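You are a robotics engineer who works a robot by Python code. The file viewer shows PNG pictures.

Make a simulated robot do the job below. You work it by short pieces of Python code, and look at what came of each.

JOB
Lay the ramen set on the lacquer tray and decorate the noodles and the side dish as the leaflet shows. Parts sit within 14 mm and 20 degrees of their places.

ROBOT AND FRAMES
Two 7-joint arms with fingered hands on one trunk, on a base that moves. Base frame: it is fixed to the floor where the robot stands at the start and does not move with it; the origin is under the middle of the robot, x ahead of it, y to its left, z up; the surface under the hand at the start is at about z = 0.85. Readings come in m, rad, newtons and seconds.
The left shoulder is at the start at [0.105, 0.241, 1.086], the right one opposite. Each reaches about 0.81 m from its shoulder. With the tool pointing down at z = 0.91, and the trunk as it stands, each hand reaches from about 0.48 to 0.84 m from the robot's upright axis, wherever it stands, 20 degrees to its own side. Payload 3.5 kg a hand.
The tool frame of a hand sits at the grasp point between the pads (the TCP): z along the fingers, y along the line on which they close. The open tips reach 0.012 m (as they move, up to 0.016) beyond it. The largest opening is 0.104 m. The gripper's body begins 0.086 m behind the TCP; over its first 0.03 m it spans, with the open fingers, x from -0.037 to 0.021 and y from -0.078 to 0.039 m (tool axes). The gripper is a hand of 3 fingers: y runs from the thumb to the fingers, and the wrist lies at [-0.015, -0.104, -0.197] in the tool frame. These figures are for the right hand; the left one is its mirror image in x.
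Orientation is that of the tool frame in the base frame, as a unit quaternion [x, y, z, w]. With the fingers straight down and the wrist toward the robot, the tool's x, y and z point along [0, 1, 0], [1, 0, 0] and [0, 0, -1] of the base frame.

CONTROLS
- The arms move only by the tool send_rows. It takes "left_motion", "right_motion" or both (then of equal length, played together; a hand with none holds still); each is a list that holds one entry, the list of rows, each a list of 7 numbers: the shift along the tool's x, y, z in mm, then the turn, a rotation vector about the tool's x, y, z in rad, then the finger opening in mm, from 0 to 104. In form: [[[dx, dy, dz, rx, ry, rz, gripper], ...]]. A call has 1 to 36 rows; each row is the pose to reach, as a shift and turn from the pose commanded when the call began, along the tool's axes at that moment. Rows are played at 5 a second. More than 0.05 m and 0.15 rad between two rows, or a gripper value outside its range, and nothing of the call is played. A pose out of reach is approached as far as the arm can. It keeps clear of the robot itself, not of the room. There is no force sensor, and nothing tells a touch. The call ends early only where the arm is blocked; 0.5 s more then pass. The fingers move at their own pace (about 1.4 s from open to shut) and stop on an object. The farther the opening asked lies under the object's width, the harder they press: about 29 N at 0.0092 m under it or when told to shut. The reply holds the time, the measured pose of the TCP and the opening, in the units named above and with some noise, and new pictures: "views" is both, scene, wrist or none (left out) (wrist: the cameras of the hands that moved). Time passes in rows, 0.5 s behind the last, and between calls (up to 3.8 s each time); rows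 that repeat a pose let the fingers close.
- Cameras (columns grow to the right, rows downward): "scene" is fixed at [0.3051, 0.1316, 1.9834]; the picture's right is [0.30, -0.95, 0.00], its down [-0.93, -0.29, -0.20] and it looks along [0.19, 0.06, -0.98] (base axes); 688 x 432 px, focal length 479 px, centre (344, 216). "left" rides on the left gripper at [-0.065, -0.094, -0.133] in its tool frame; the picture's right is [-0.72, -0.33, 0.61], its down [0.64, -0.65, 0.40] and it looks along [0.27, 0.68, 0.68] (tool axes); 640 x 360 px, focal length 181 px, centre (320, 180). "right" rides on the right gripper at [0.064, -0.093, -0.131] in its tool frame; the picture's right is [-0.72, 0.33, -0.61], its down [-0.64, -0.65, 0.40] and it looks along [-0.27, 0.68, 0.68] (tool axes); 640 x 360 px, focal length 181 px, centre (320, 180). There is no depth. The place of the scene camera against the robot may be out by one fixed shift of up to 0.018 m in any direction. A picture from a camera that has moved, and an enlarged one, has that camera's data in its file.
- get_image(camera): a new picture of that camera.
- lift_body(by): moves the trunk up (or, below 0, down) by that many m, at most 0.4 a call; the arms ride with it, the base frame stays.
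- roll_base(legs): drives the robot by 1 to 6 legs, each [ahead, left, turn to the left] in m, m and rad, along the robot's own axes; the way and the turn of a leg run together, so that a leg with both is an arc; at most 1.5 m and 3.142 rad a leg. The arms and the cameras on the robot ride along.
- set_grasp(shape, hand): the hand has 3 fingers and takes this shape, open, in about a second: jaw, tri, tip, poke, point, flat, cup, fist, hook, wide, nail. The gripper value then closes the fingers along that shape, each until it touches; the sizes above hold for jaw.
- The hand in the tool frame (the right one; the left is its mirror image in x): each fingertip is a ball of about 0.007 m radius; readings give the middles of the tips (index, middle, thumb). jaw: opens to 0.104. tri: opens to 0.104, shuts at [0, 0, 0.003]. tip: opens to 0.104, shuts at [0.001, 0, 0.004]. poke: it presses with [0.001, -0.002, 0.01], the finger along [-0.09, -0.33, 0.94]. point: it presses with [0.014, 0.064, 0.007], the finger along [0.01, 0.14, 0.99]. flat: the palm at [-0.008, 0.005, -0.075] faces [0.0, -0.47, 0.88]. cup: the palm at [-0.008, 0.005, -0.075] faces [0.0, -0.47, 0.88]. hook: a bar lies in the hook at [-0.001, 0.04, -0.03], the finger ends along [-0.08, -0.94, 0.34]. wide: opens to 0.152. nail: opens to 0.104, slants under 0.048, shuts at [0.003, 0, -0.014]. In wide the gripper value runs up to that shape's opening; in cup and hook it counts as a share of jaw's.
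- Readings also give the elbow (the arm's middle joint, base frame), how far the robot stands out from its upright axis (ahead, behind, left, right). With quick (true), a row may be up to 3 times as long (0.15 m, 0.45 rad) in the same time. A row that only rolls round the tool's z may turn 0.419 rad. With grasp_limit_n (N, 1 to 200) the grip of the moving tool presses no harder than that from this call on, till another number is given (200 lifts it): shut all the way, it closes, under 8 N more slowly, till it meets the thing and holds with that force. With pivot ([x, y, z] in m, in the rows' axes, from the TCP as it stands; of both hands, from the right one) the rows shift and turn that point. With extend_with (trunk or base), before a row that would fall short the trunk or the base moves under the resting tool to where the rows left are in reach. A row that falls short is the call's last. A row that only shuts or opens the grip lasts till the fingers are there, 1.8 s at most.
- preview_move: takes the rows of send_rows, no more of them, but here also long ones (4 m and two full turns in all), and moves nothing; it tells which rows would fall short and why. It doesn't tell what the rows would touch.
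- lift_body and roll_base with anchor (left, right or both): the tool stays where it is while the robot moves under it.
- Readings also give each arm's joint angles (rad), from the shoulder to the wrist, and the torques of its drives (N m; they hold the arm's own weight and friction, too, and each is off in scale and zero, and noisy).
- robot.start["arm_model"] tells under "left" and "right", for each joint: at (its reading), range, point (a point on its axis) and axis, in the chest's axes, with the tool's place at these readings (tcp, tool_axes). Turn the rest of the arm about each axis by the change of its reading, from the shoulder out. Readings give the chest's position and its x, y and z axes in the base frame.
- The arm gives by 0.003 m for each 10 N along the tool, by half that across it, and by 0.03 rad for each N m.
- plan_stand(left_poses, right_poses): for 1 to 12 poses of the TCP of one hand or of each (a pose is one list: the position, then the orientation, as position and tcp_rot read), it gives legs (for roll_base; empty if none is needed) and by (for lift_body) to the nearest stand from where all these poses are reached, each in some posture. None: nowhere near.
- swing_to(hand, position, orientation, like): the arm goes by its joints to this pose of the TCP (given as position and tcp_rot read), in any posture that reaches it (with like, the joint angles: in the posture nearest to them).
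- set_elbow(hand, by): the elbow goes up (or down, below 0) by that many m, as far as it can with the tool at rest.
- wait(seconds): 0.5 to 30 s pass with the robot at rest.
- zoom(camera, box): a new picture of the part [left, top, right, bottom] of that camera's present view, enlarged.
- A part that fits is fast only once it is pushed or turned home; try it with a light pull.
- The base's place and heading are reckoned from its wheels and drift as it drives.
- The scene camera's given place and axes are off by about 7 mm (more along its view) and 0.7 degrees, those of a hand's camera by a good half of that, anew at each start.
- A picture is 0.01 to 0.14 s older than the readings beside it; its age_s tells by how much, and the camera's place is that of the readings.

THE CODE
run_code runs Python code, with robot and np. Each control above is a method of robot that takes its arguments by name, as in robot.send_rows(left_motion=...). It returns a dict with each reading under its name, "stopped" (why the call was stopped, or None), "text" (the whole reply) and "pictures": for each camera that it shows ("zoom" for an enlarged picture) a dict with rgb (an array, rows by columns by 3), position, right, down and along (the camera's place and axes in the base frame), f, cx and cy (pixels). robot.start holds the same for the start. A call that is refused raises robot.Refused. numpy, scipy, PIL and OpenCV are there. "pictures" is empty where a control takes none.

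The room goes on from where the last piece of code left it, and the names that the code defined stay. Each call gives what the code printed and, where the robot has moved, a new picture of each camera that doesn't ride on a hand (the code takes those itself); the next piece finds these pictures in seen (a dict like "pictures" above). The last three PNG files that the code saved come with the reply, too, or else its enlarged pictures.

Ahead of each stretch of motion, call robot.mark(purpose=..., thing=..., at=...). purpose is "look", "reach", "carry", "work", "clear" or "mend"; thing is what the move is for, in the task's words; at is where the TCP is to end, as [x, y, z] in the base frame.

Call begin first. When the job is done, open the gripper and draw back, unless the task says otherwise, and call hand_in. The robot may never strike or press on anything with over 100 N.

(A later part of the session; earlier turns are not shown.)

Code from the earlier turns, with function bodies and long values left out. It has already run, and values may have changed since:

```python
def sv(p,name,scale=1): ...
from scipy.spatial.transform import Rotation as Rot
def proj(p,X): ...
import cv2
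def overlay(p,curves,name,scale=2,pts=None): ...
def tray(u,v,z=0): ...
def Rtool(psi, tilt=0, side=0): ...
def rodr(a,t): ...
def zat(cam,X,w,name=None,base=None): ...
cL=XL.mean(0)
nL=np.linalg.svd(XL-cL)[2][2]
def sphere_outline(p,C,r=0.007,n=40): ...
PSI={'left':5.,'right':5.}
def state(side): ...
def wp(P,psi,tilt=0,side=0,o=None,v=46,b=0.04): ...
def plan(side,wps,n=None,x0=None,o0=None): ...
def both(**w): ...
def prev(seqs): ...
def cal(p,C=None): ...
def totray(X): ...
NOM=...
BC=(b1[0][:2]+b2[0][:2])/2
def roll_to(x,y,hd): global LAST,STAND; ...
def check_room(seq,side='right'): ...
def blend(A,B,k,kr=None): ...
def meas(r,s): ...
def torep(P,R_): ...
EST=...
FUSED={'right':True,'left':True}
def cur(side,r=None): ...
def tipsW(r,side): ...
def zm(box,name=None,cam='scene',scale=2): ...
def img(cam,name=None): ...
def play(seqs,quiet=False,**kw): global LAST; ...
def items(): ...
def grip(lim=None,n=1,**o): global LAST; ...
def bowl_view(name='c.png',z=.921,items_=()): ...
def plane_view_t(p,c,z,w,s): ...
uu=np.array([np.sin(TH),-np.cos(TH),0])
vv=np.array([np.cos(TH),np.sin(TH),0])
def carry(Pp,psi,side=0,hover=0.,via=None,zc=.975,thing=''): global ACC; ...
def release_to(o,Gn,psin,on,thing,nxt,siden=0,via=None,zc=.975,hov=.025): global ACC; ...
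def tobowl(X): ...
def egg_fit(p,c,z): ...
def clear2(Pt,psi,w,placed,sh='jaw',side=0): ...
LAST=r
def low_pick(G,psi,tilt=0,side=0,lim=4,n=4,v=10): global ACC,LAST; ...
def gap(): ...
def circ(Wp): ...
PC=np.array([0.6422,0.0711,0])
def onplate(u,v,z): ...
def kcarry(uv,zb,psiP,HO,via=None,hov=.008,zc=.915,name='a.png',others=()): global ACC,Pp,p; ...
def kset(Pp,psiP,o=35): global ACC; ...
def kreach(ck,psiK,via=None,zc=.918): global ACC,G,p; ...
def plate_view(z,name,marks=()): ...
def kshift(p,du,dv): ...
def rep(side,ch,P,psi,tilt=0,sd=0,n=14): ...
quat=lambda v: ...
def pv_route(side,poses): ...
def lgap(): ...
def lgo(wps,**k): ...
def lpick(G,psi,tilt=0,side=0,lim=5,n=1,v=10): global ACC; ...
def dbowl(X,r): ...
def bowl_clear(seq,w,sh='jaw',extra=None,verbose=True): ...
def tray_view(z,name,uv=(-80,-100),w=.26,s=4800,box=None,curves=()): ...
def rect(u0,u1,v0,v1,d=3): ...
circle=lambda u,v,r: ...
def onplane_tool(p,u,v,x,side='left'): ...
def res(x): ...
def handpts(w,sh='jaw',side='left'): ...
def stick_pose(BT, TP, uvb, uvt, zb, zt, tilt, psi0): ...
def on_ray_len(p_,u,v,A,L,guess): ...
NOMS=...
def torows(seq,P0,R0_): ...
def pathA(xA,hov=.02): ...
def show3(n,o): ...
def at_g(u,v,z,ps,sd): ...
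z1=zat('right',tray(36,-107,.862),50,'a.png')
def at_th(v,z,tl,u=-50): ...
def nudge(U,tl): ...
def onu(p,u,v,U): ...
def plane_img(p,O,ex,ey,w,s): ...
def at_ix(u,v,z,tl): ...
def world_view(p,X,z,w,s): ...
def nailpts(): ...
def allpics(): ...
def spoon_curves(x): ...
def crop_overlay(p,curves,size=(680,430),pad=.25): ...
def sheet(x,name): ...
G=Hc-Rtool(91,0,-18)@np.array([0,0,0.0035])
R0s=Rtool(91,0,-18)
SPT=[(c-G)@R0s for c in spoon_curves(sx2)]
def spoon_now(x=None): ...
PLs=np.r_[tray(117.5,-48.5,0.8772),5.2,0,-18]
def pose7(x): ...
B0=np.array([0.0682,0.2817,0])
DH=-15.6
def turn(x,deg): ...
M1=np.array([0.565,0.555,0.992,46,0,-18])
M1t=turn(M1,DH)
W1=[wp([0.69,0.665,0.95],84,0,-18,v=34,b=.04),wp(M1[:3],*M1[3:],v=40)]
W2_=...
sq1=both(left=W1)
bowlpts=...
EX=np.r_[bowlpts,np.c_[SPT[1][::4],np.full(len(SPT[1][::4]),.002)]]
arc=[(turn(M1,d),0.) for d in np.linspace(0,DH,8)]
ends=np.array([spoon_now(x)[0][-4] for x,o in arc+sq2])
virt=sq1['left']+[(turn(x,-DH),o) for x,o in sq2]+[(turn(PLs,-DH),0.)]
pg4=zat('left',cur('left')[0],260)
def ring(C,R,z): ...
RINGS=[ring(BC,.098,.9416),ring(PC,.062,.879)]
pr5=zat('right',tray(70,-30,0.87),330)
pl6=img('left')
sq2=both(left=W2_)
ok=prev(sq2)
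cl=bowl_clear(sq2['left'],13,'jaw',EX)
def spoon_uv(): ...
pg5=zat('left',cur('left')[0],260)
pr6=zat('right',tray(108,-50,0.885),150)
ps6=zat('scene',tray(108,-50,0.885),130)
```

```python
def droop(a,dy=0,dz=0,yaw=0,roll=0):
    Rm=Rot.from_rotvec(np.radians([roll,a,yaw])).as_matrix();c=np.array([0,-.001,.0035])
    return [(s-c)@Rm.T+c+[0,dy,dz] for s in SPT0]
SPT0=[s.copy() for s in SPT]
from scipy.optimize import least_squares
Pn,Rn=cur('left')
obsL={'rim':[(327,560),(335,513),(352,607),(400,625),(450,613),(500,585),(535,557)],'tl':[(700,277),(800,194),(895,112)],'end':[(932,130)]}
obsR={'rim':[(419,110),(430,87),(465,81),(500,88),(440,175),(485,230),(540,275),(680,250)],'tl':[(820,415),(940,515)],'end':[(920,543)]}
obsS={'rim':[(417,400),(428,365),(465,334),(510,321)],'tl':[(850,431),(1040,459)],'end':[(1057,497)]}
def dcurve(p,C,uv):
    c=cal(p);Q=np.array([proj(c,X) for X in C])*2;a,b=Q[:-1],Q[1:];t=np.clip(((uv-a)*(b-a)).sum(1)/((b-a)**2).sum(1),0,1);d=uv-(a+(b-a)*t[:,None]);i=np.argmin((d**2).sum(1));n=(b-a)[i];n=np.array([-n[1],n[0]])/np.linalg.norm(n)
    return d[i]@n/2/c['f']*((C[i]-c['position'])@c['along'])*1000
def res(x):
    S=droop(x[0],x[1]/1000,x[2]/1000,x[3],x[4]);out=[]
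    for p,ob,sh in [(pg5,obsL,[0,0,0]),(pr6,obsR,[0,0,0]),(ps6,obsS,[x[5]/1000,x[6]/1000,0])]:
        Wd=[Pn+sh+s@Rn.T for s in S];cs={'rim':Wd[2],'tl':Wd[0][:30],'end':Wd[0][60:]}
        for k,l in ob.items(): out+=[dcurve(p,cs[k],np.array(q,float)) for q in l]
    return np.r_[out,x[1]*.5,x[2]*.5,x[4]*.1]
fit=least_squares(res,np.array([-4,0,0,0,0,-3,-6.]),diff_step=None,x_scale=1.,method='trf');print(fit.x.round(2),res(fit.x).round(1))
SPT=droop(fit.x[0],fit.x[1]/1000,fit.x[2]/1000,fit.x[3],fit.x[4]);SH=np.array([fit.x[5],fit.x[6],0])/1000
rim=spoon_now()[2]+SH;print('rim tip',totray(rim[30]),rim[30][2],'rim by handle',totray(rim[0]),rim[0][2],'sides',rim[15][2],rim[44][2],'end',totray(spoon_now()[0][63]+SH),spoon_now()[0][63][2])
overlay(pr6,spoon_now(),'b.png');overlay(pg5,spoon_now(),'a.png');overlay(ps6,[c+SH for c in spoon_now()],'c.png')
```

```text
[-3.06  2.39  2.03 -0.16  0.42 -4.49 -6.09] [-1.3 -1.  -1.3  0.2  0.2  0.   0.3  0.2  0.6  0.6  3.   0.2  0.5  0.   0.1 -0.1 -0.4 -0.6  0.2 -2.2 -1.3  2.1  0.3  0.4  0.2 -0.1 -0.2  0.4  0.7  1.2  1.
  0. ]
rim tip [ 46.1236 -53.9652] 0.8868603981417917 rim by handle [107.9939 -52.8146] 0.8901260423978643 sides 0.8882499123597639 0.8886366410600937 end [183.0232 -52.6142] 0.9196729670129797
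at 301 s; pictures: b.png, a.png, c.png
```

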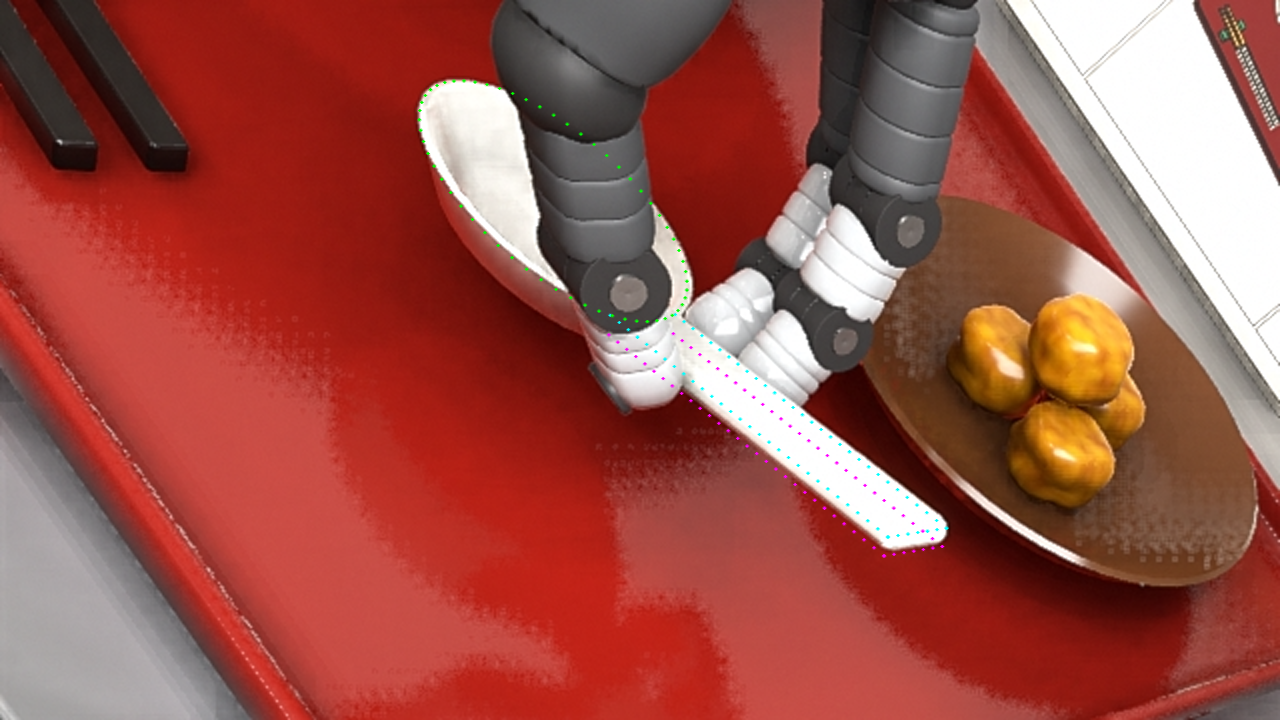

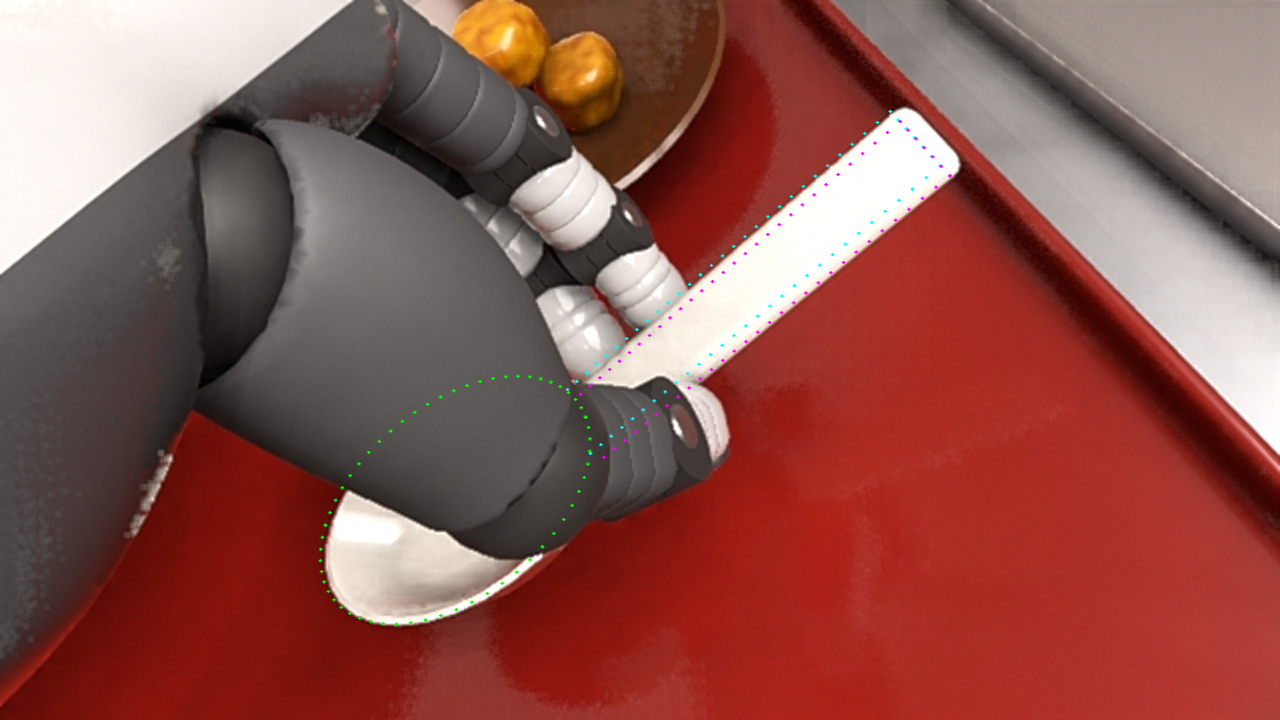

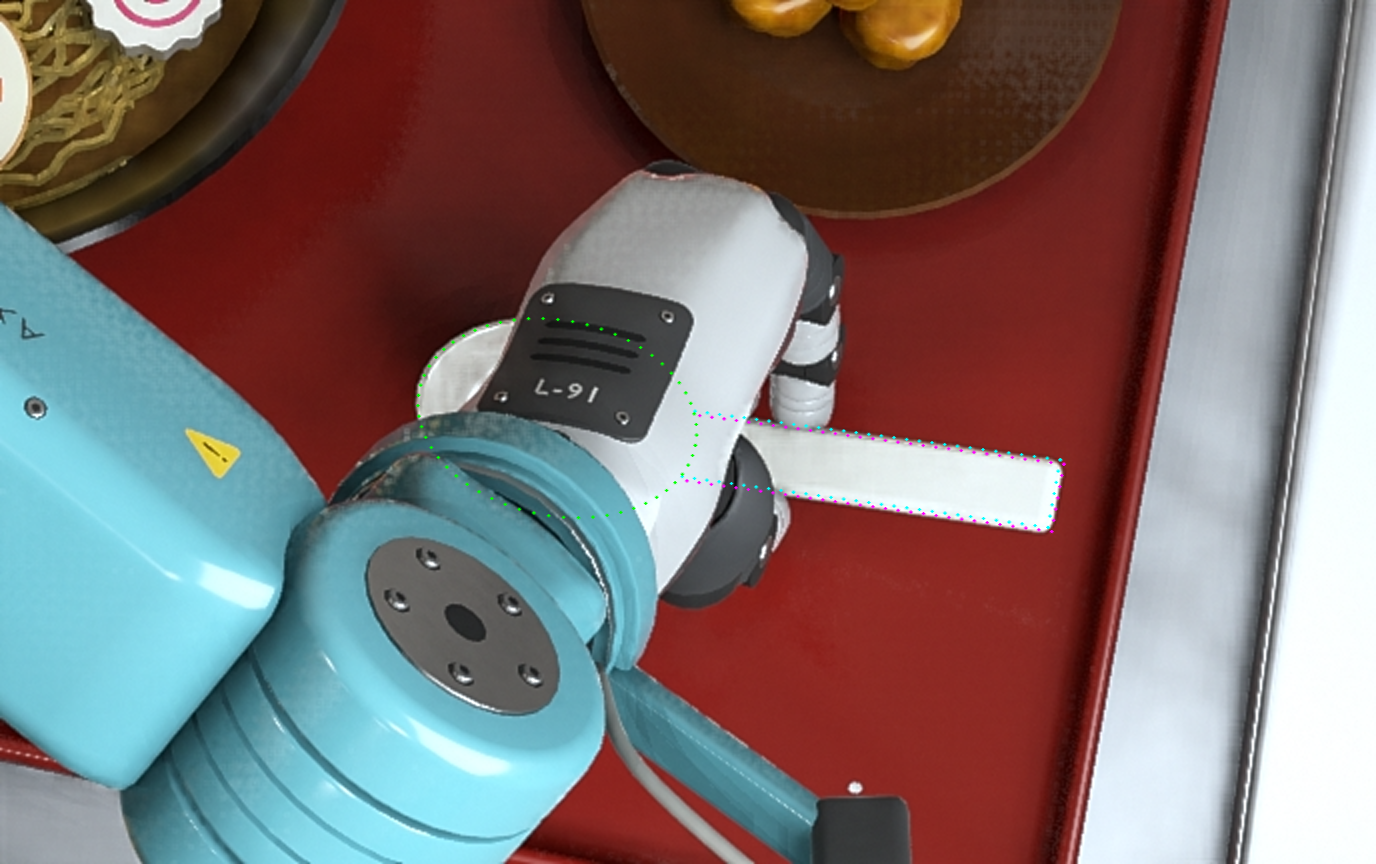

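```python
x=state('left').copy();x[3]-=0.5;x[5]=-15.2;x[2]=0.8778
for _ in range(3):
    S=spoon_now(x);a,b=totray(S[2][30]+SH),totray(S[0][63]+SH);e=np.array([108.7,-49.7])-(a+b)/2
    x[:2]+=(e[0]*uu[:2]+e[1]*vv[:2])/1000
S=spoon_now(x);print(x.round(4),a,b,S[2][30][2],S[2][0][2]);XP=x
ACC=12.
lgo([wp(XP[:3]+[0,0,.007],*XP[3:],v=10,b=.003),wp(XP[:3],*XP[3:],v=3.5)]);print(lgap(),LAST['left_joint torques'])
pr7=zat('right',tray(100,-50,0.872)-SH,110);overlay(pr7,spoon_now(),'a.png')
pg7=zat('left',cur('left')[0],260);overlay(pg7,spoon_now(),'b.png')
ps7=zat('scene',tray(108,-50,0.875),130);overlay(ps7,[c+SH for c in spoon_now()],'c.png')
```

```text
[  0.5275   0.0713   0.8778   4.6307  -0.0783 -15.2   ] [ 39.5353 -49.7717] [177.8647 -49.6283] 0.8686999576898274 0.8689777669650293
5 rows: every row is in reach
left fingertips at the last pose, as now bent (base frame): [[0.537, 0.061, 0.875], [0.537, 0.077, 0.872], [0.511, 0.065, 0.876]]
  off mm [-0.4 -0.5  0.4] mrad [-4.  2.  3.]
left at [  0.5273   0.0711   0.878    4.6925  -0.1376 -15.2768] w 0.0143 elbow [0.4858, 0.3935, 1.0866] q [1.836, -0.141, -1.639, 1.66, 0.899, -1.578, 2.126]
t 302.6 chest [0.1532, 0.2681, 1.0866] stopped None []
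(np.float64(11.5), np.float64(12.7)) [12.1, -0.37, 5.88, -0.43, -0.68, 0.01, 0.04]
at 303 s; pictures: scene, a.png, b.png, c.png
```

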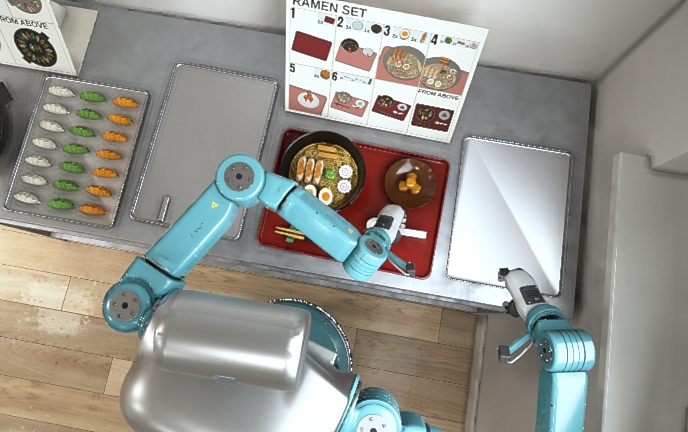

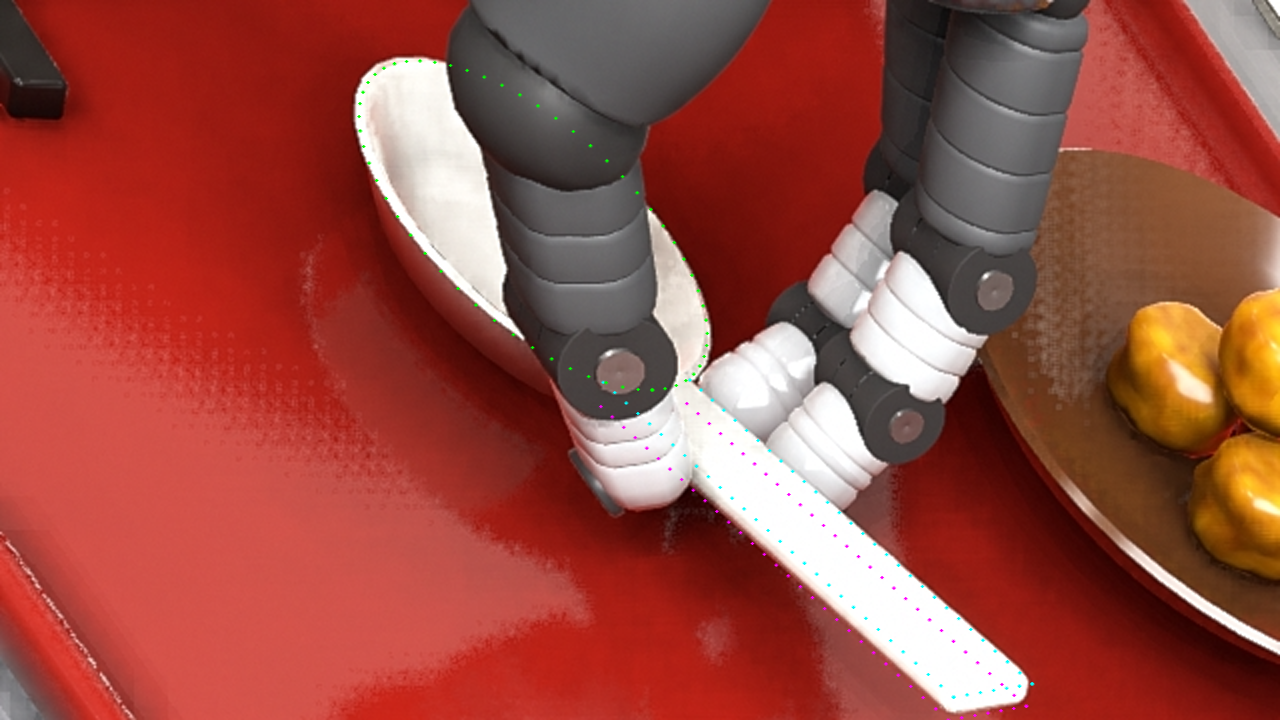

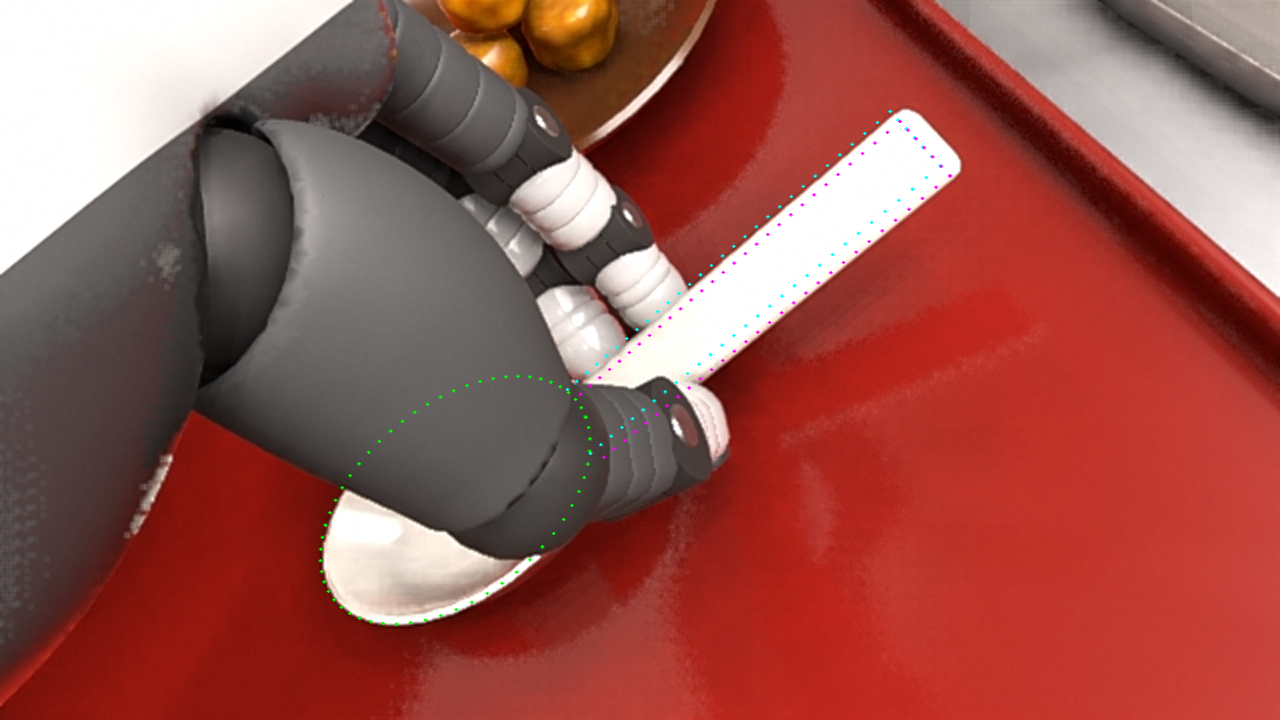

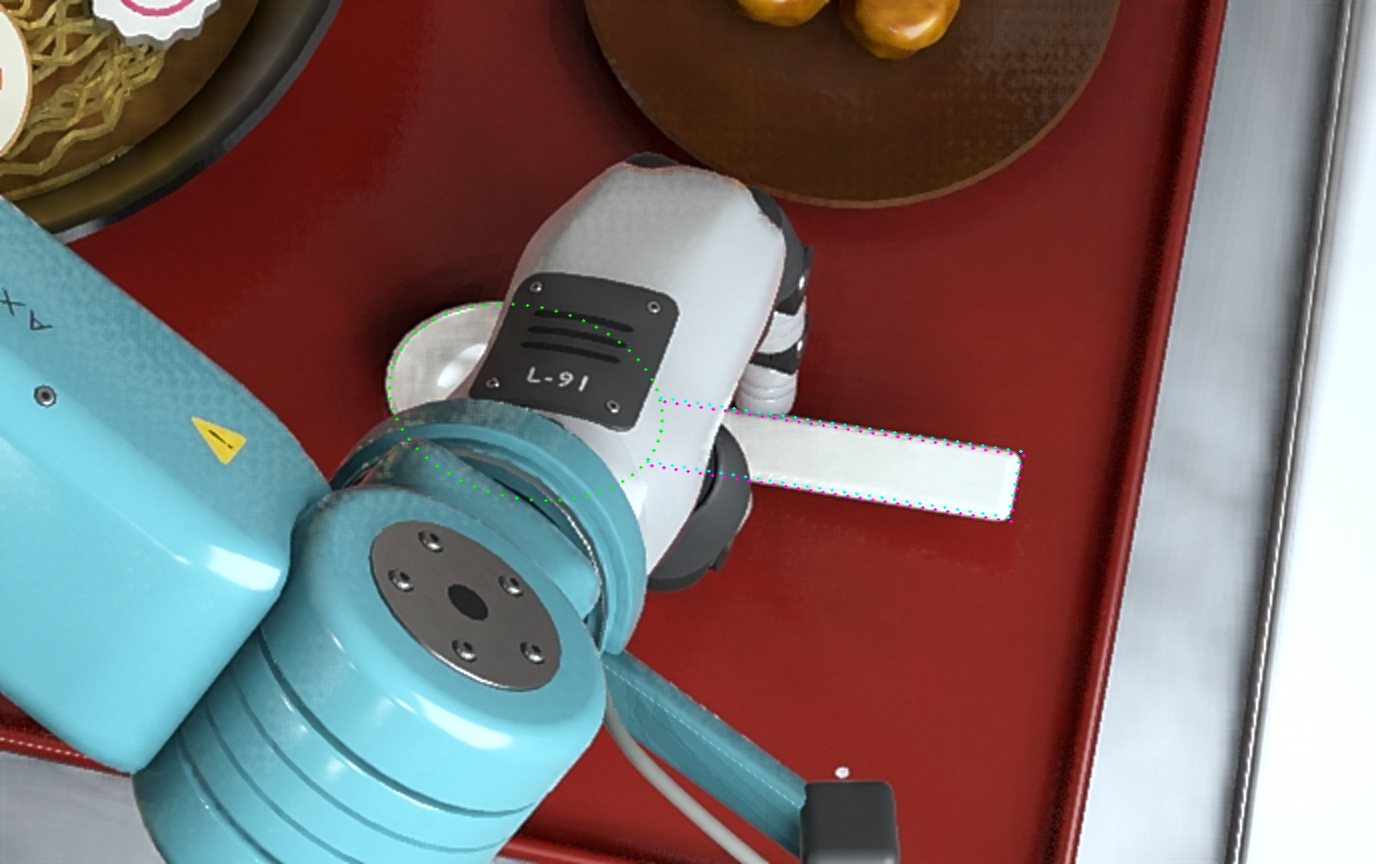

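```python
END=np.array([0.56,0.53,1.03])
robot.mark(purpose='clear',thing='spoon',at=[float(a) for a in END])
EST['left']=blend(torep(XP[:3],Rtool(*XP[3:])),meas(LAST,'left'),0.05)
grip(left=34)
pr8=zat('right',tray(100,-50,0.872)-SH,110);overlay(pr8,spoon_now(),'a.png')
ACC=18.
Wend=[wp(XP[:3]+[0,.006,.045],XP[3],0,-15,v=22,b=.02),wp([0.525,0.10,1.0],7,0,-13,o=60,v=40,b=.04),wp([0.555,0.30,1.03],16,0,-8,o=100,b=.06),wp(END,25,0,-3)]
sqe=both(left=Wend);print(prev(sqe));bowl_clear(sqe['left'],100,'jaw');check_room(sqe['left'],'left')
for x_,o in sqe['left'][:8]: print(x_[:3].round(3),o)
```

```text
left w 0.0346 tips [[-0.005, 0.0239, 0.0043], [0.0113, 0.0238, 0.0023], [-0.0003, -0.0245, 0.0032]] off [-0.5 -0.5  0.6] t 304.0
16 rows: every row is in reach
left fingertips at the last pose, as now bent (base frame): [[0.582, 0.531, 1.026], [0.575, 0.546, 1.026], [0.535, 0.515, 1.026]]
True
bowl clearance 54.1 mm at row 6 of 16, point [11. 57.  4.  7.] last row 164.7
room (sill/wall, leaflet, lowest): {'wrist': (np.float64(0.414), np.float64(0.354), np.float64(1.019)), 'cam': (np.float64(0.334), np.float64(0.332), np.float64(1.004)), 'knuckle': (np.float64(0.385), np.float64(0.188), np.float64(0.909)), 'palm': (np.float64(0.393), np.float64(0.264), np.float64(0.95))}
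[0.527 0.072 0.886] 34.0
[0.527 0.075 0.906] 34.0
[0.527 0.08  0.932] 34.0
[0.526 0.091 0.968] 60.0
[0.528 0.115 0.998] 60.0
[0.533 0.156 1.008] 100.0
[0.54  0.199 1.015] 100.0
[0.546 0.241 1.021] 100.0
at 304 s; pictures: scene, a.png
```

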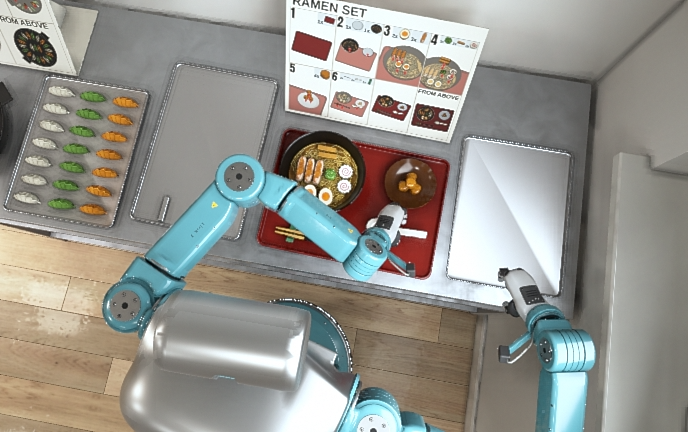

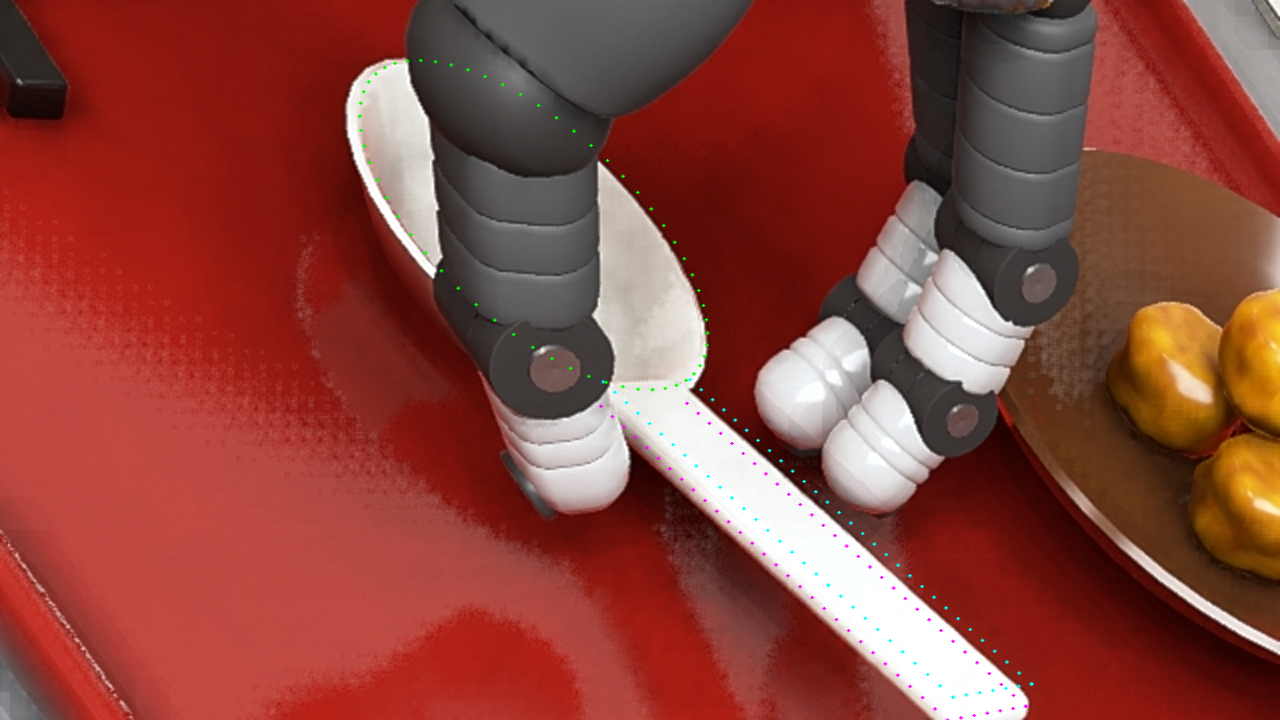

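```python
play(sqe)
spn=np.array([[u,-49.7] for u in np.linspace(38.4,179,40)])
q=tray_view(0.872,'a.png',uv=(0,0),w=.46,s=2800,curves=list(NOMS)+[spn])
```

```text
off mm [ 0.1  0.2 -1.3] mrad [-2. -5. -4.]
left at [ 0.5601  0.5301  1.0295 24.9116  0.0877 -3.0787] w 0.0944 elbow [0.3525, 0.7602, 1.1492] q [2.386, 1.203, -1.588, 2.311, 1.403, -1.801, 1.588]
t 307.7 chest [0.156, 0.2676, 1.0812] stopped None []
at 308 s; pictures: scene, a.png
```

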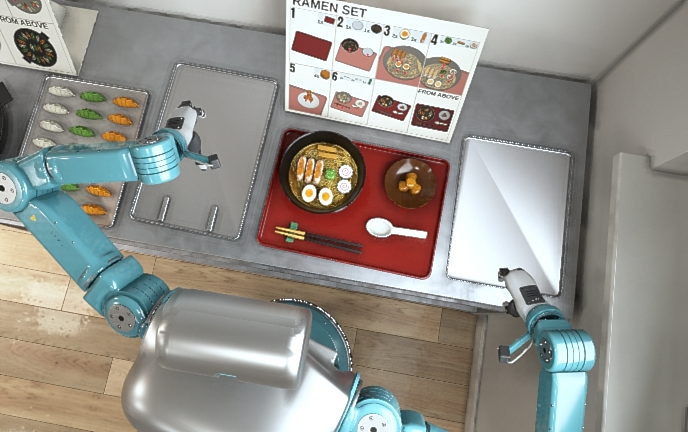

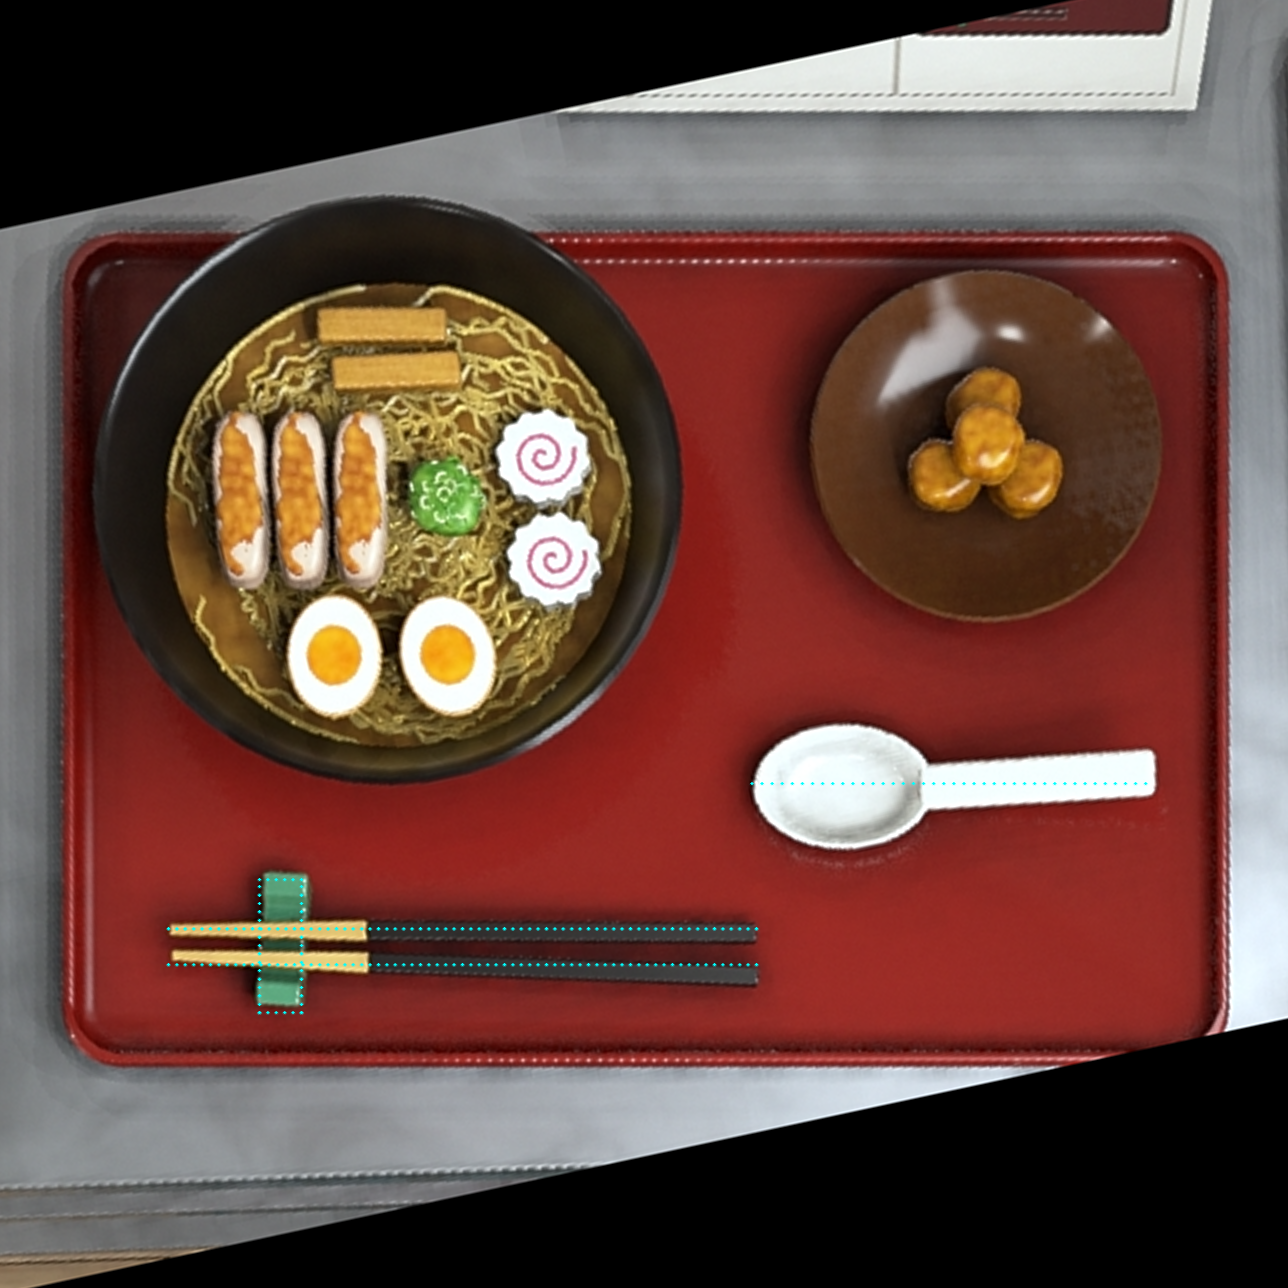

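```python
print(NOM)
bowl_view('a.png',.921,list(NOM.keys()))
now=img('scene');a0=robot.start['pictures']['scene']['rgb']
sv(cv2.resize(np.vstack([a0,now['rgb']]),None,fx=1.7,fy=1.7,interpolation=cv2.INTER_CUBIC),'b.png')
z1=zm([283,0,493,145]);sv(z1,'c.png',2)
print(LAST['left_width'],LAST['right_width'])
```

```text
{'c1': ('ch', (-56.6, 3), 0), 'c2': ('ch', (-36.9, 3), 0), 'c3': ('ch', (-16.9, 3), 0), 'e1': ('egg', (-19, -52), 0), 'e2': ('egg', (18, -52), 0), 'm1': ('men', (-1, 63.4), 90), 'm2': ('men', (-1, 47.2), 90), 'n1': ('nar', (55, 18), 0), 'n2': ('nar', (55, -18), 0), 's': ('scal', (13.75, 4), 0), 'c1t': ('ch', (-53.3, 3), 0), 'c2t': ('ch', (-33.2, 2.5), 0), 'c3t': ('ch', (-12.8, 2.5), 0)}
Traceback (most recent call last):
  File "code201", line 2, in <module>
    bowl_view('a.png',.921,list(NOM.keys()))
    ~~~~~~~~~^^^^^^^^^^^^^^^^^^^^^^^^^^^^^^^
  File "code55", line 15, in bowl_view
    kind,uv,a=NOM[k];O=outline(kind,B_(*uv),a)
                       ~~~~~~~^^^^^^^^^^^^^^^^
  File "code44", line 15, in outline
    t_,A,B,H=SH[kind];t=np.linspace(0,2*np.pi,n,endpoint=False)
             ~~^^^^^^
IndexError: only integers, slices (`:`), ellipsis (`...`), numpy.newaxis (`None`) and integer or boolean arrays are valid indices
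at 308 s; pictures: 880_zoom.png
```

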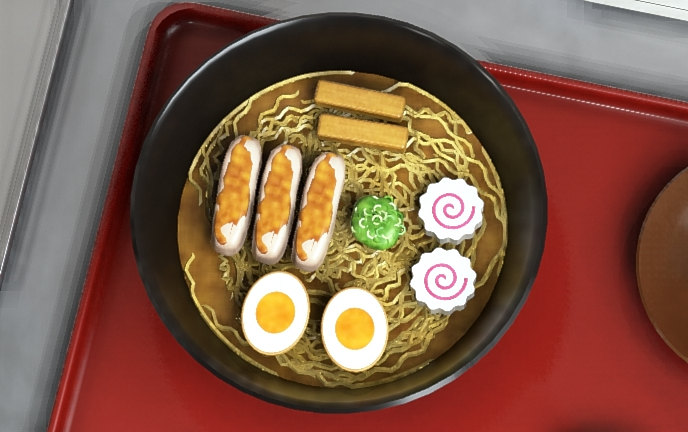

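```python
p=zm([275,128,372,218]);im=plane_view_t(p,BC,.921,.19,4500).copy()
for k,(kind,uv,a) in NOM.items():
    if k.endswith('t'): continue
    c=(int((95+uv[0])*4.5),int((95-uv[1])*4.5));cv2.drawMarker(im,c,(0,0,255),cv2.MARKER_CROSS,16,2);cv2.circle(im,c,63,(0,255,255),1)
sv(im,'a.png')
now=img('scene');a0=robot.start['pictures']['scene']['rgb']
sv(cv2.resize(np.vstack([a0,now['rgb']]),None,fx=1.7,fy=1.7,interpolation=cv2.INTER_CUBIC),'b.png')
z1=zm([283,0,493,145]);sv(z1,'c.png',2)
print(LAST['left_width'],LAST['right_width'])
```

```text
0.0944 0.0397
at 308 s; pictures: a.png, b.png, c.png
```

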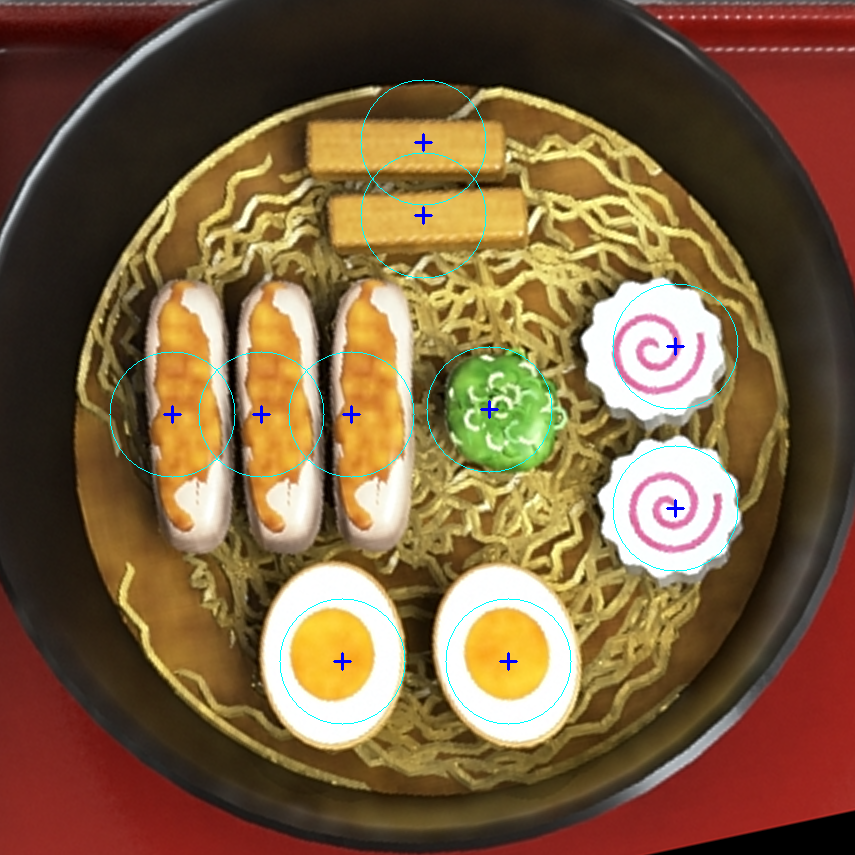

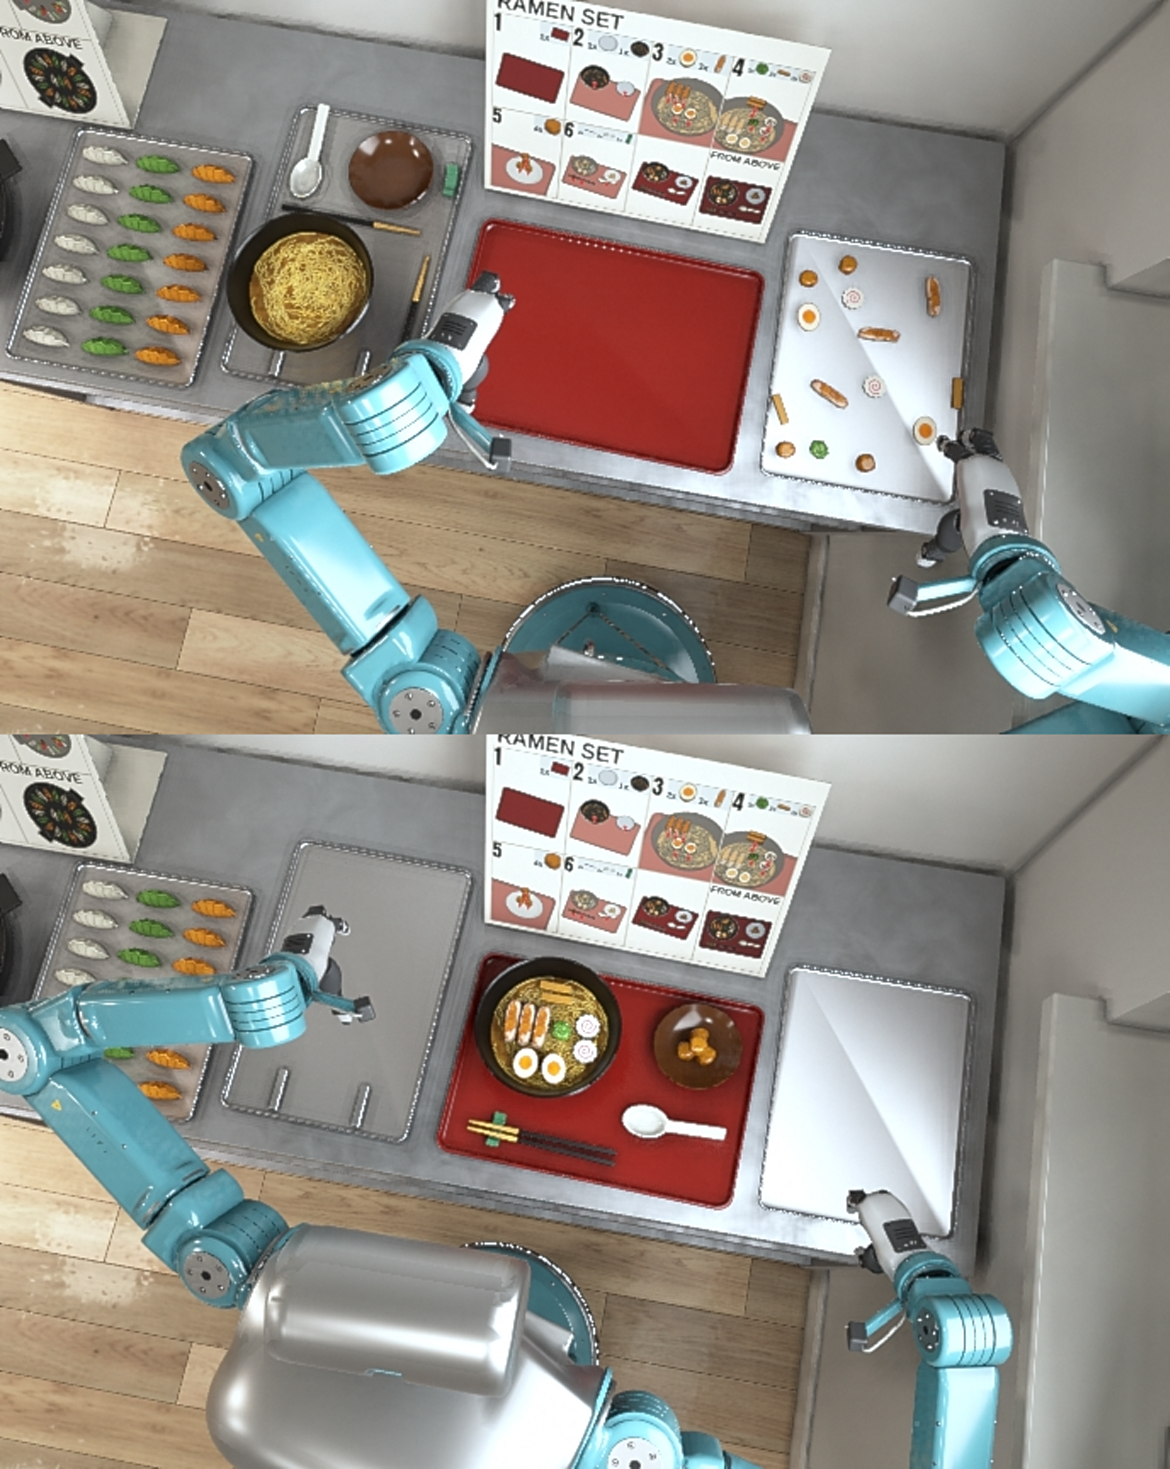

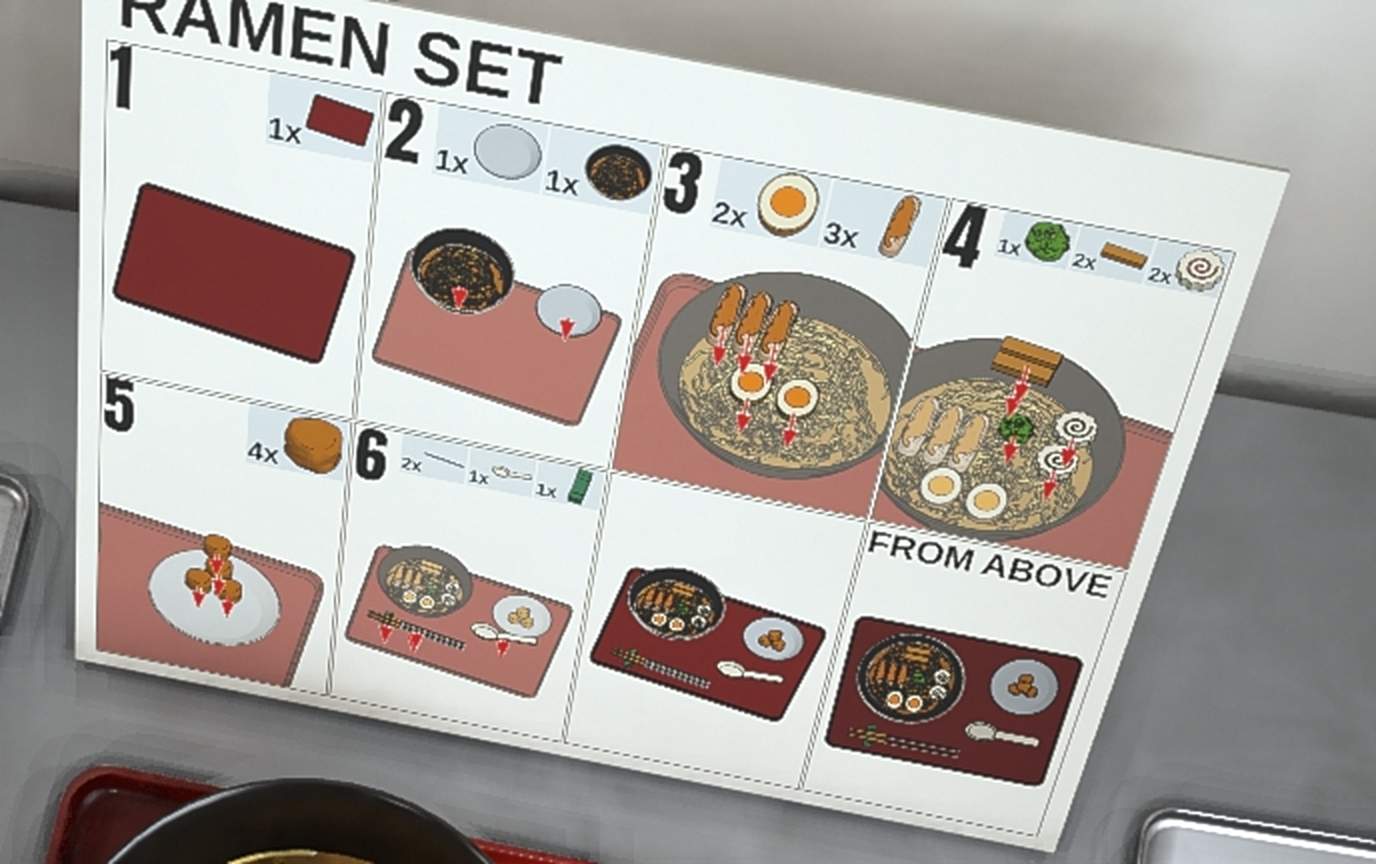

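Request:
hand_in()

```text
Handed in.
```

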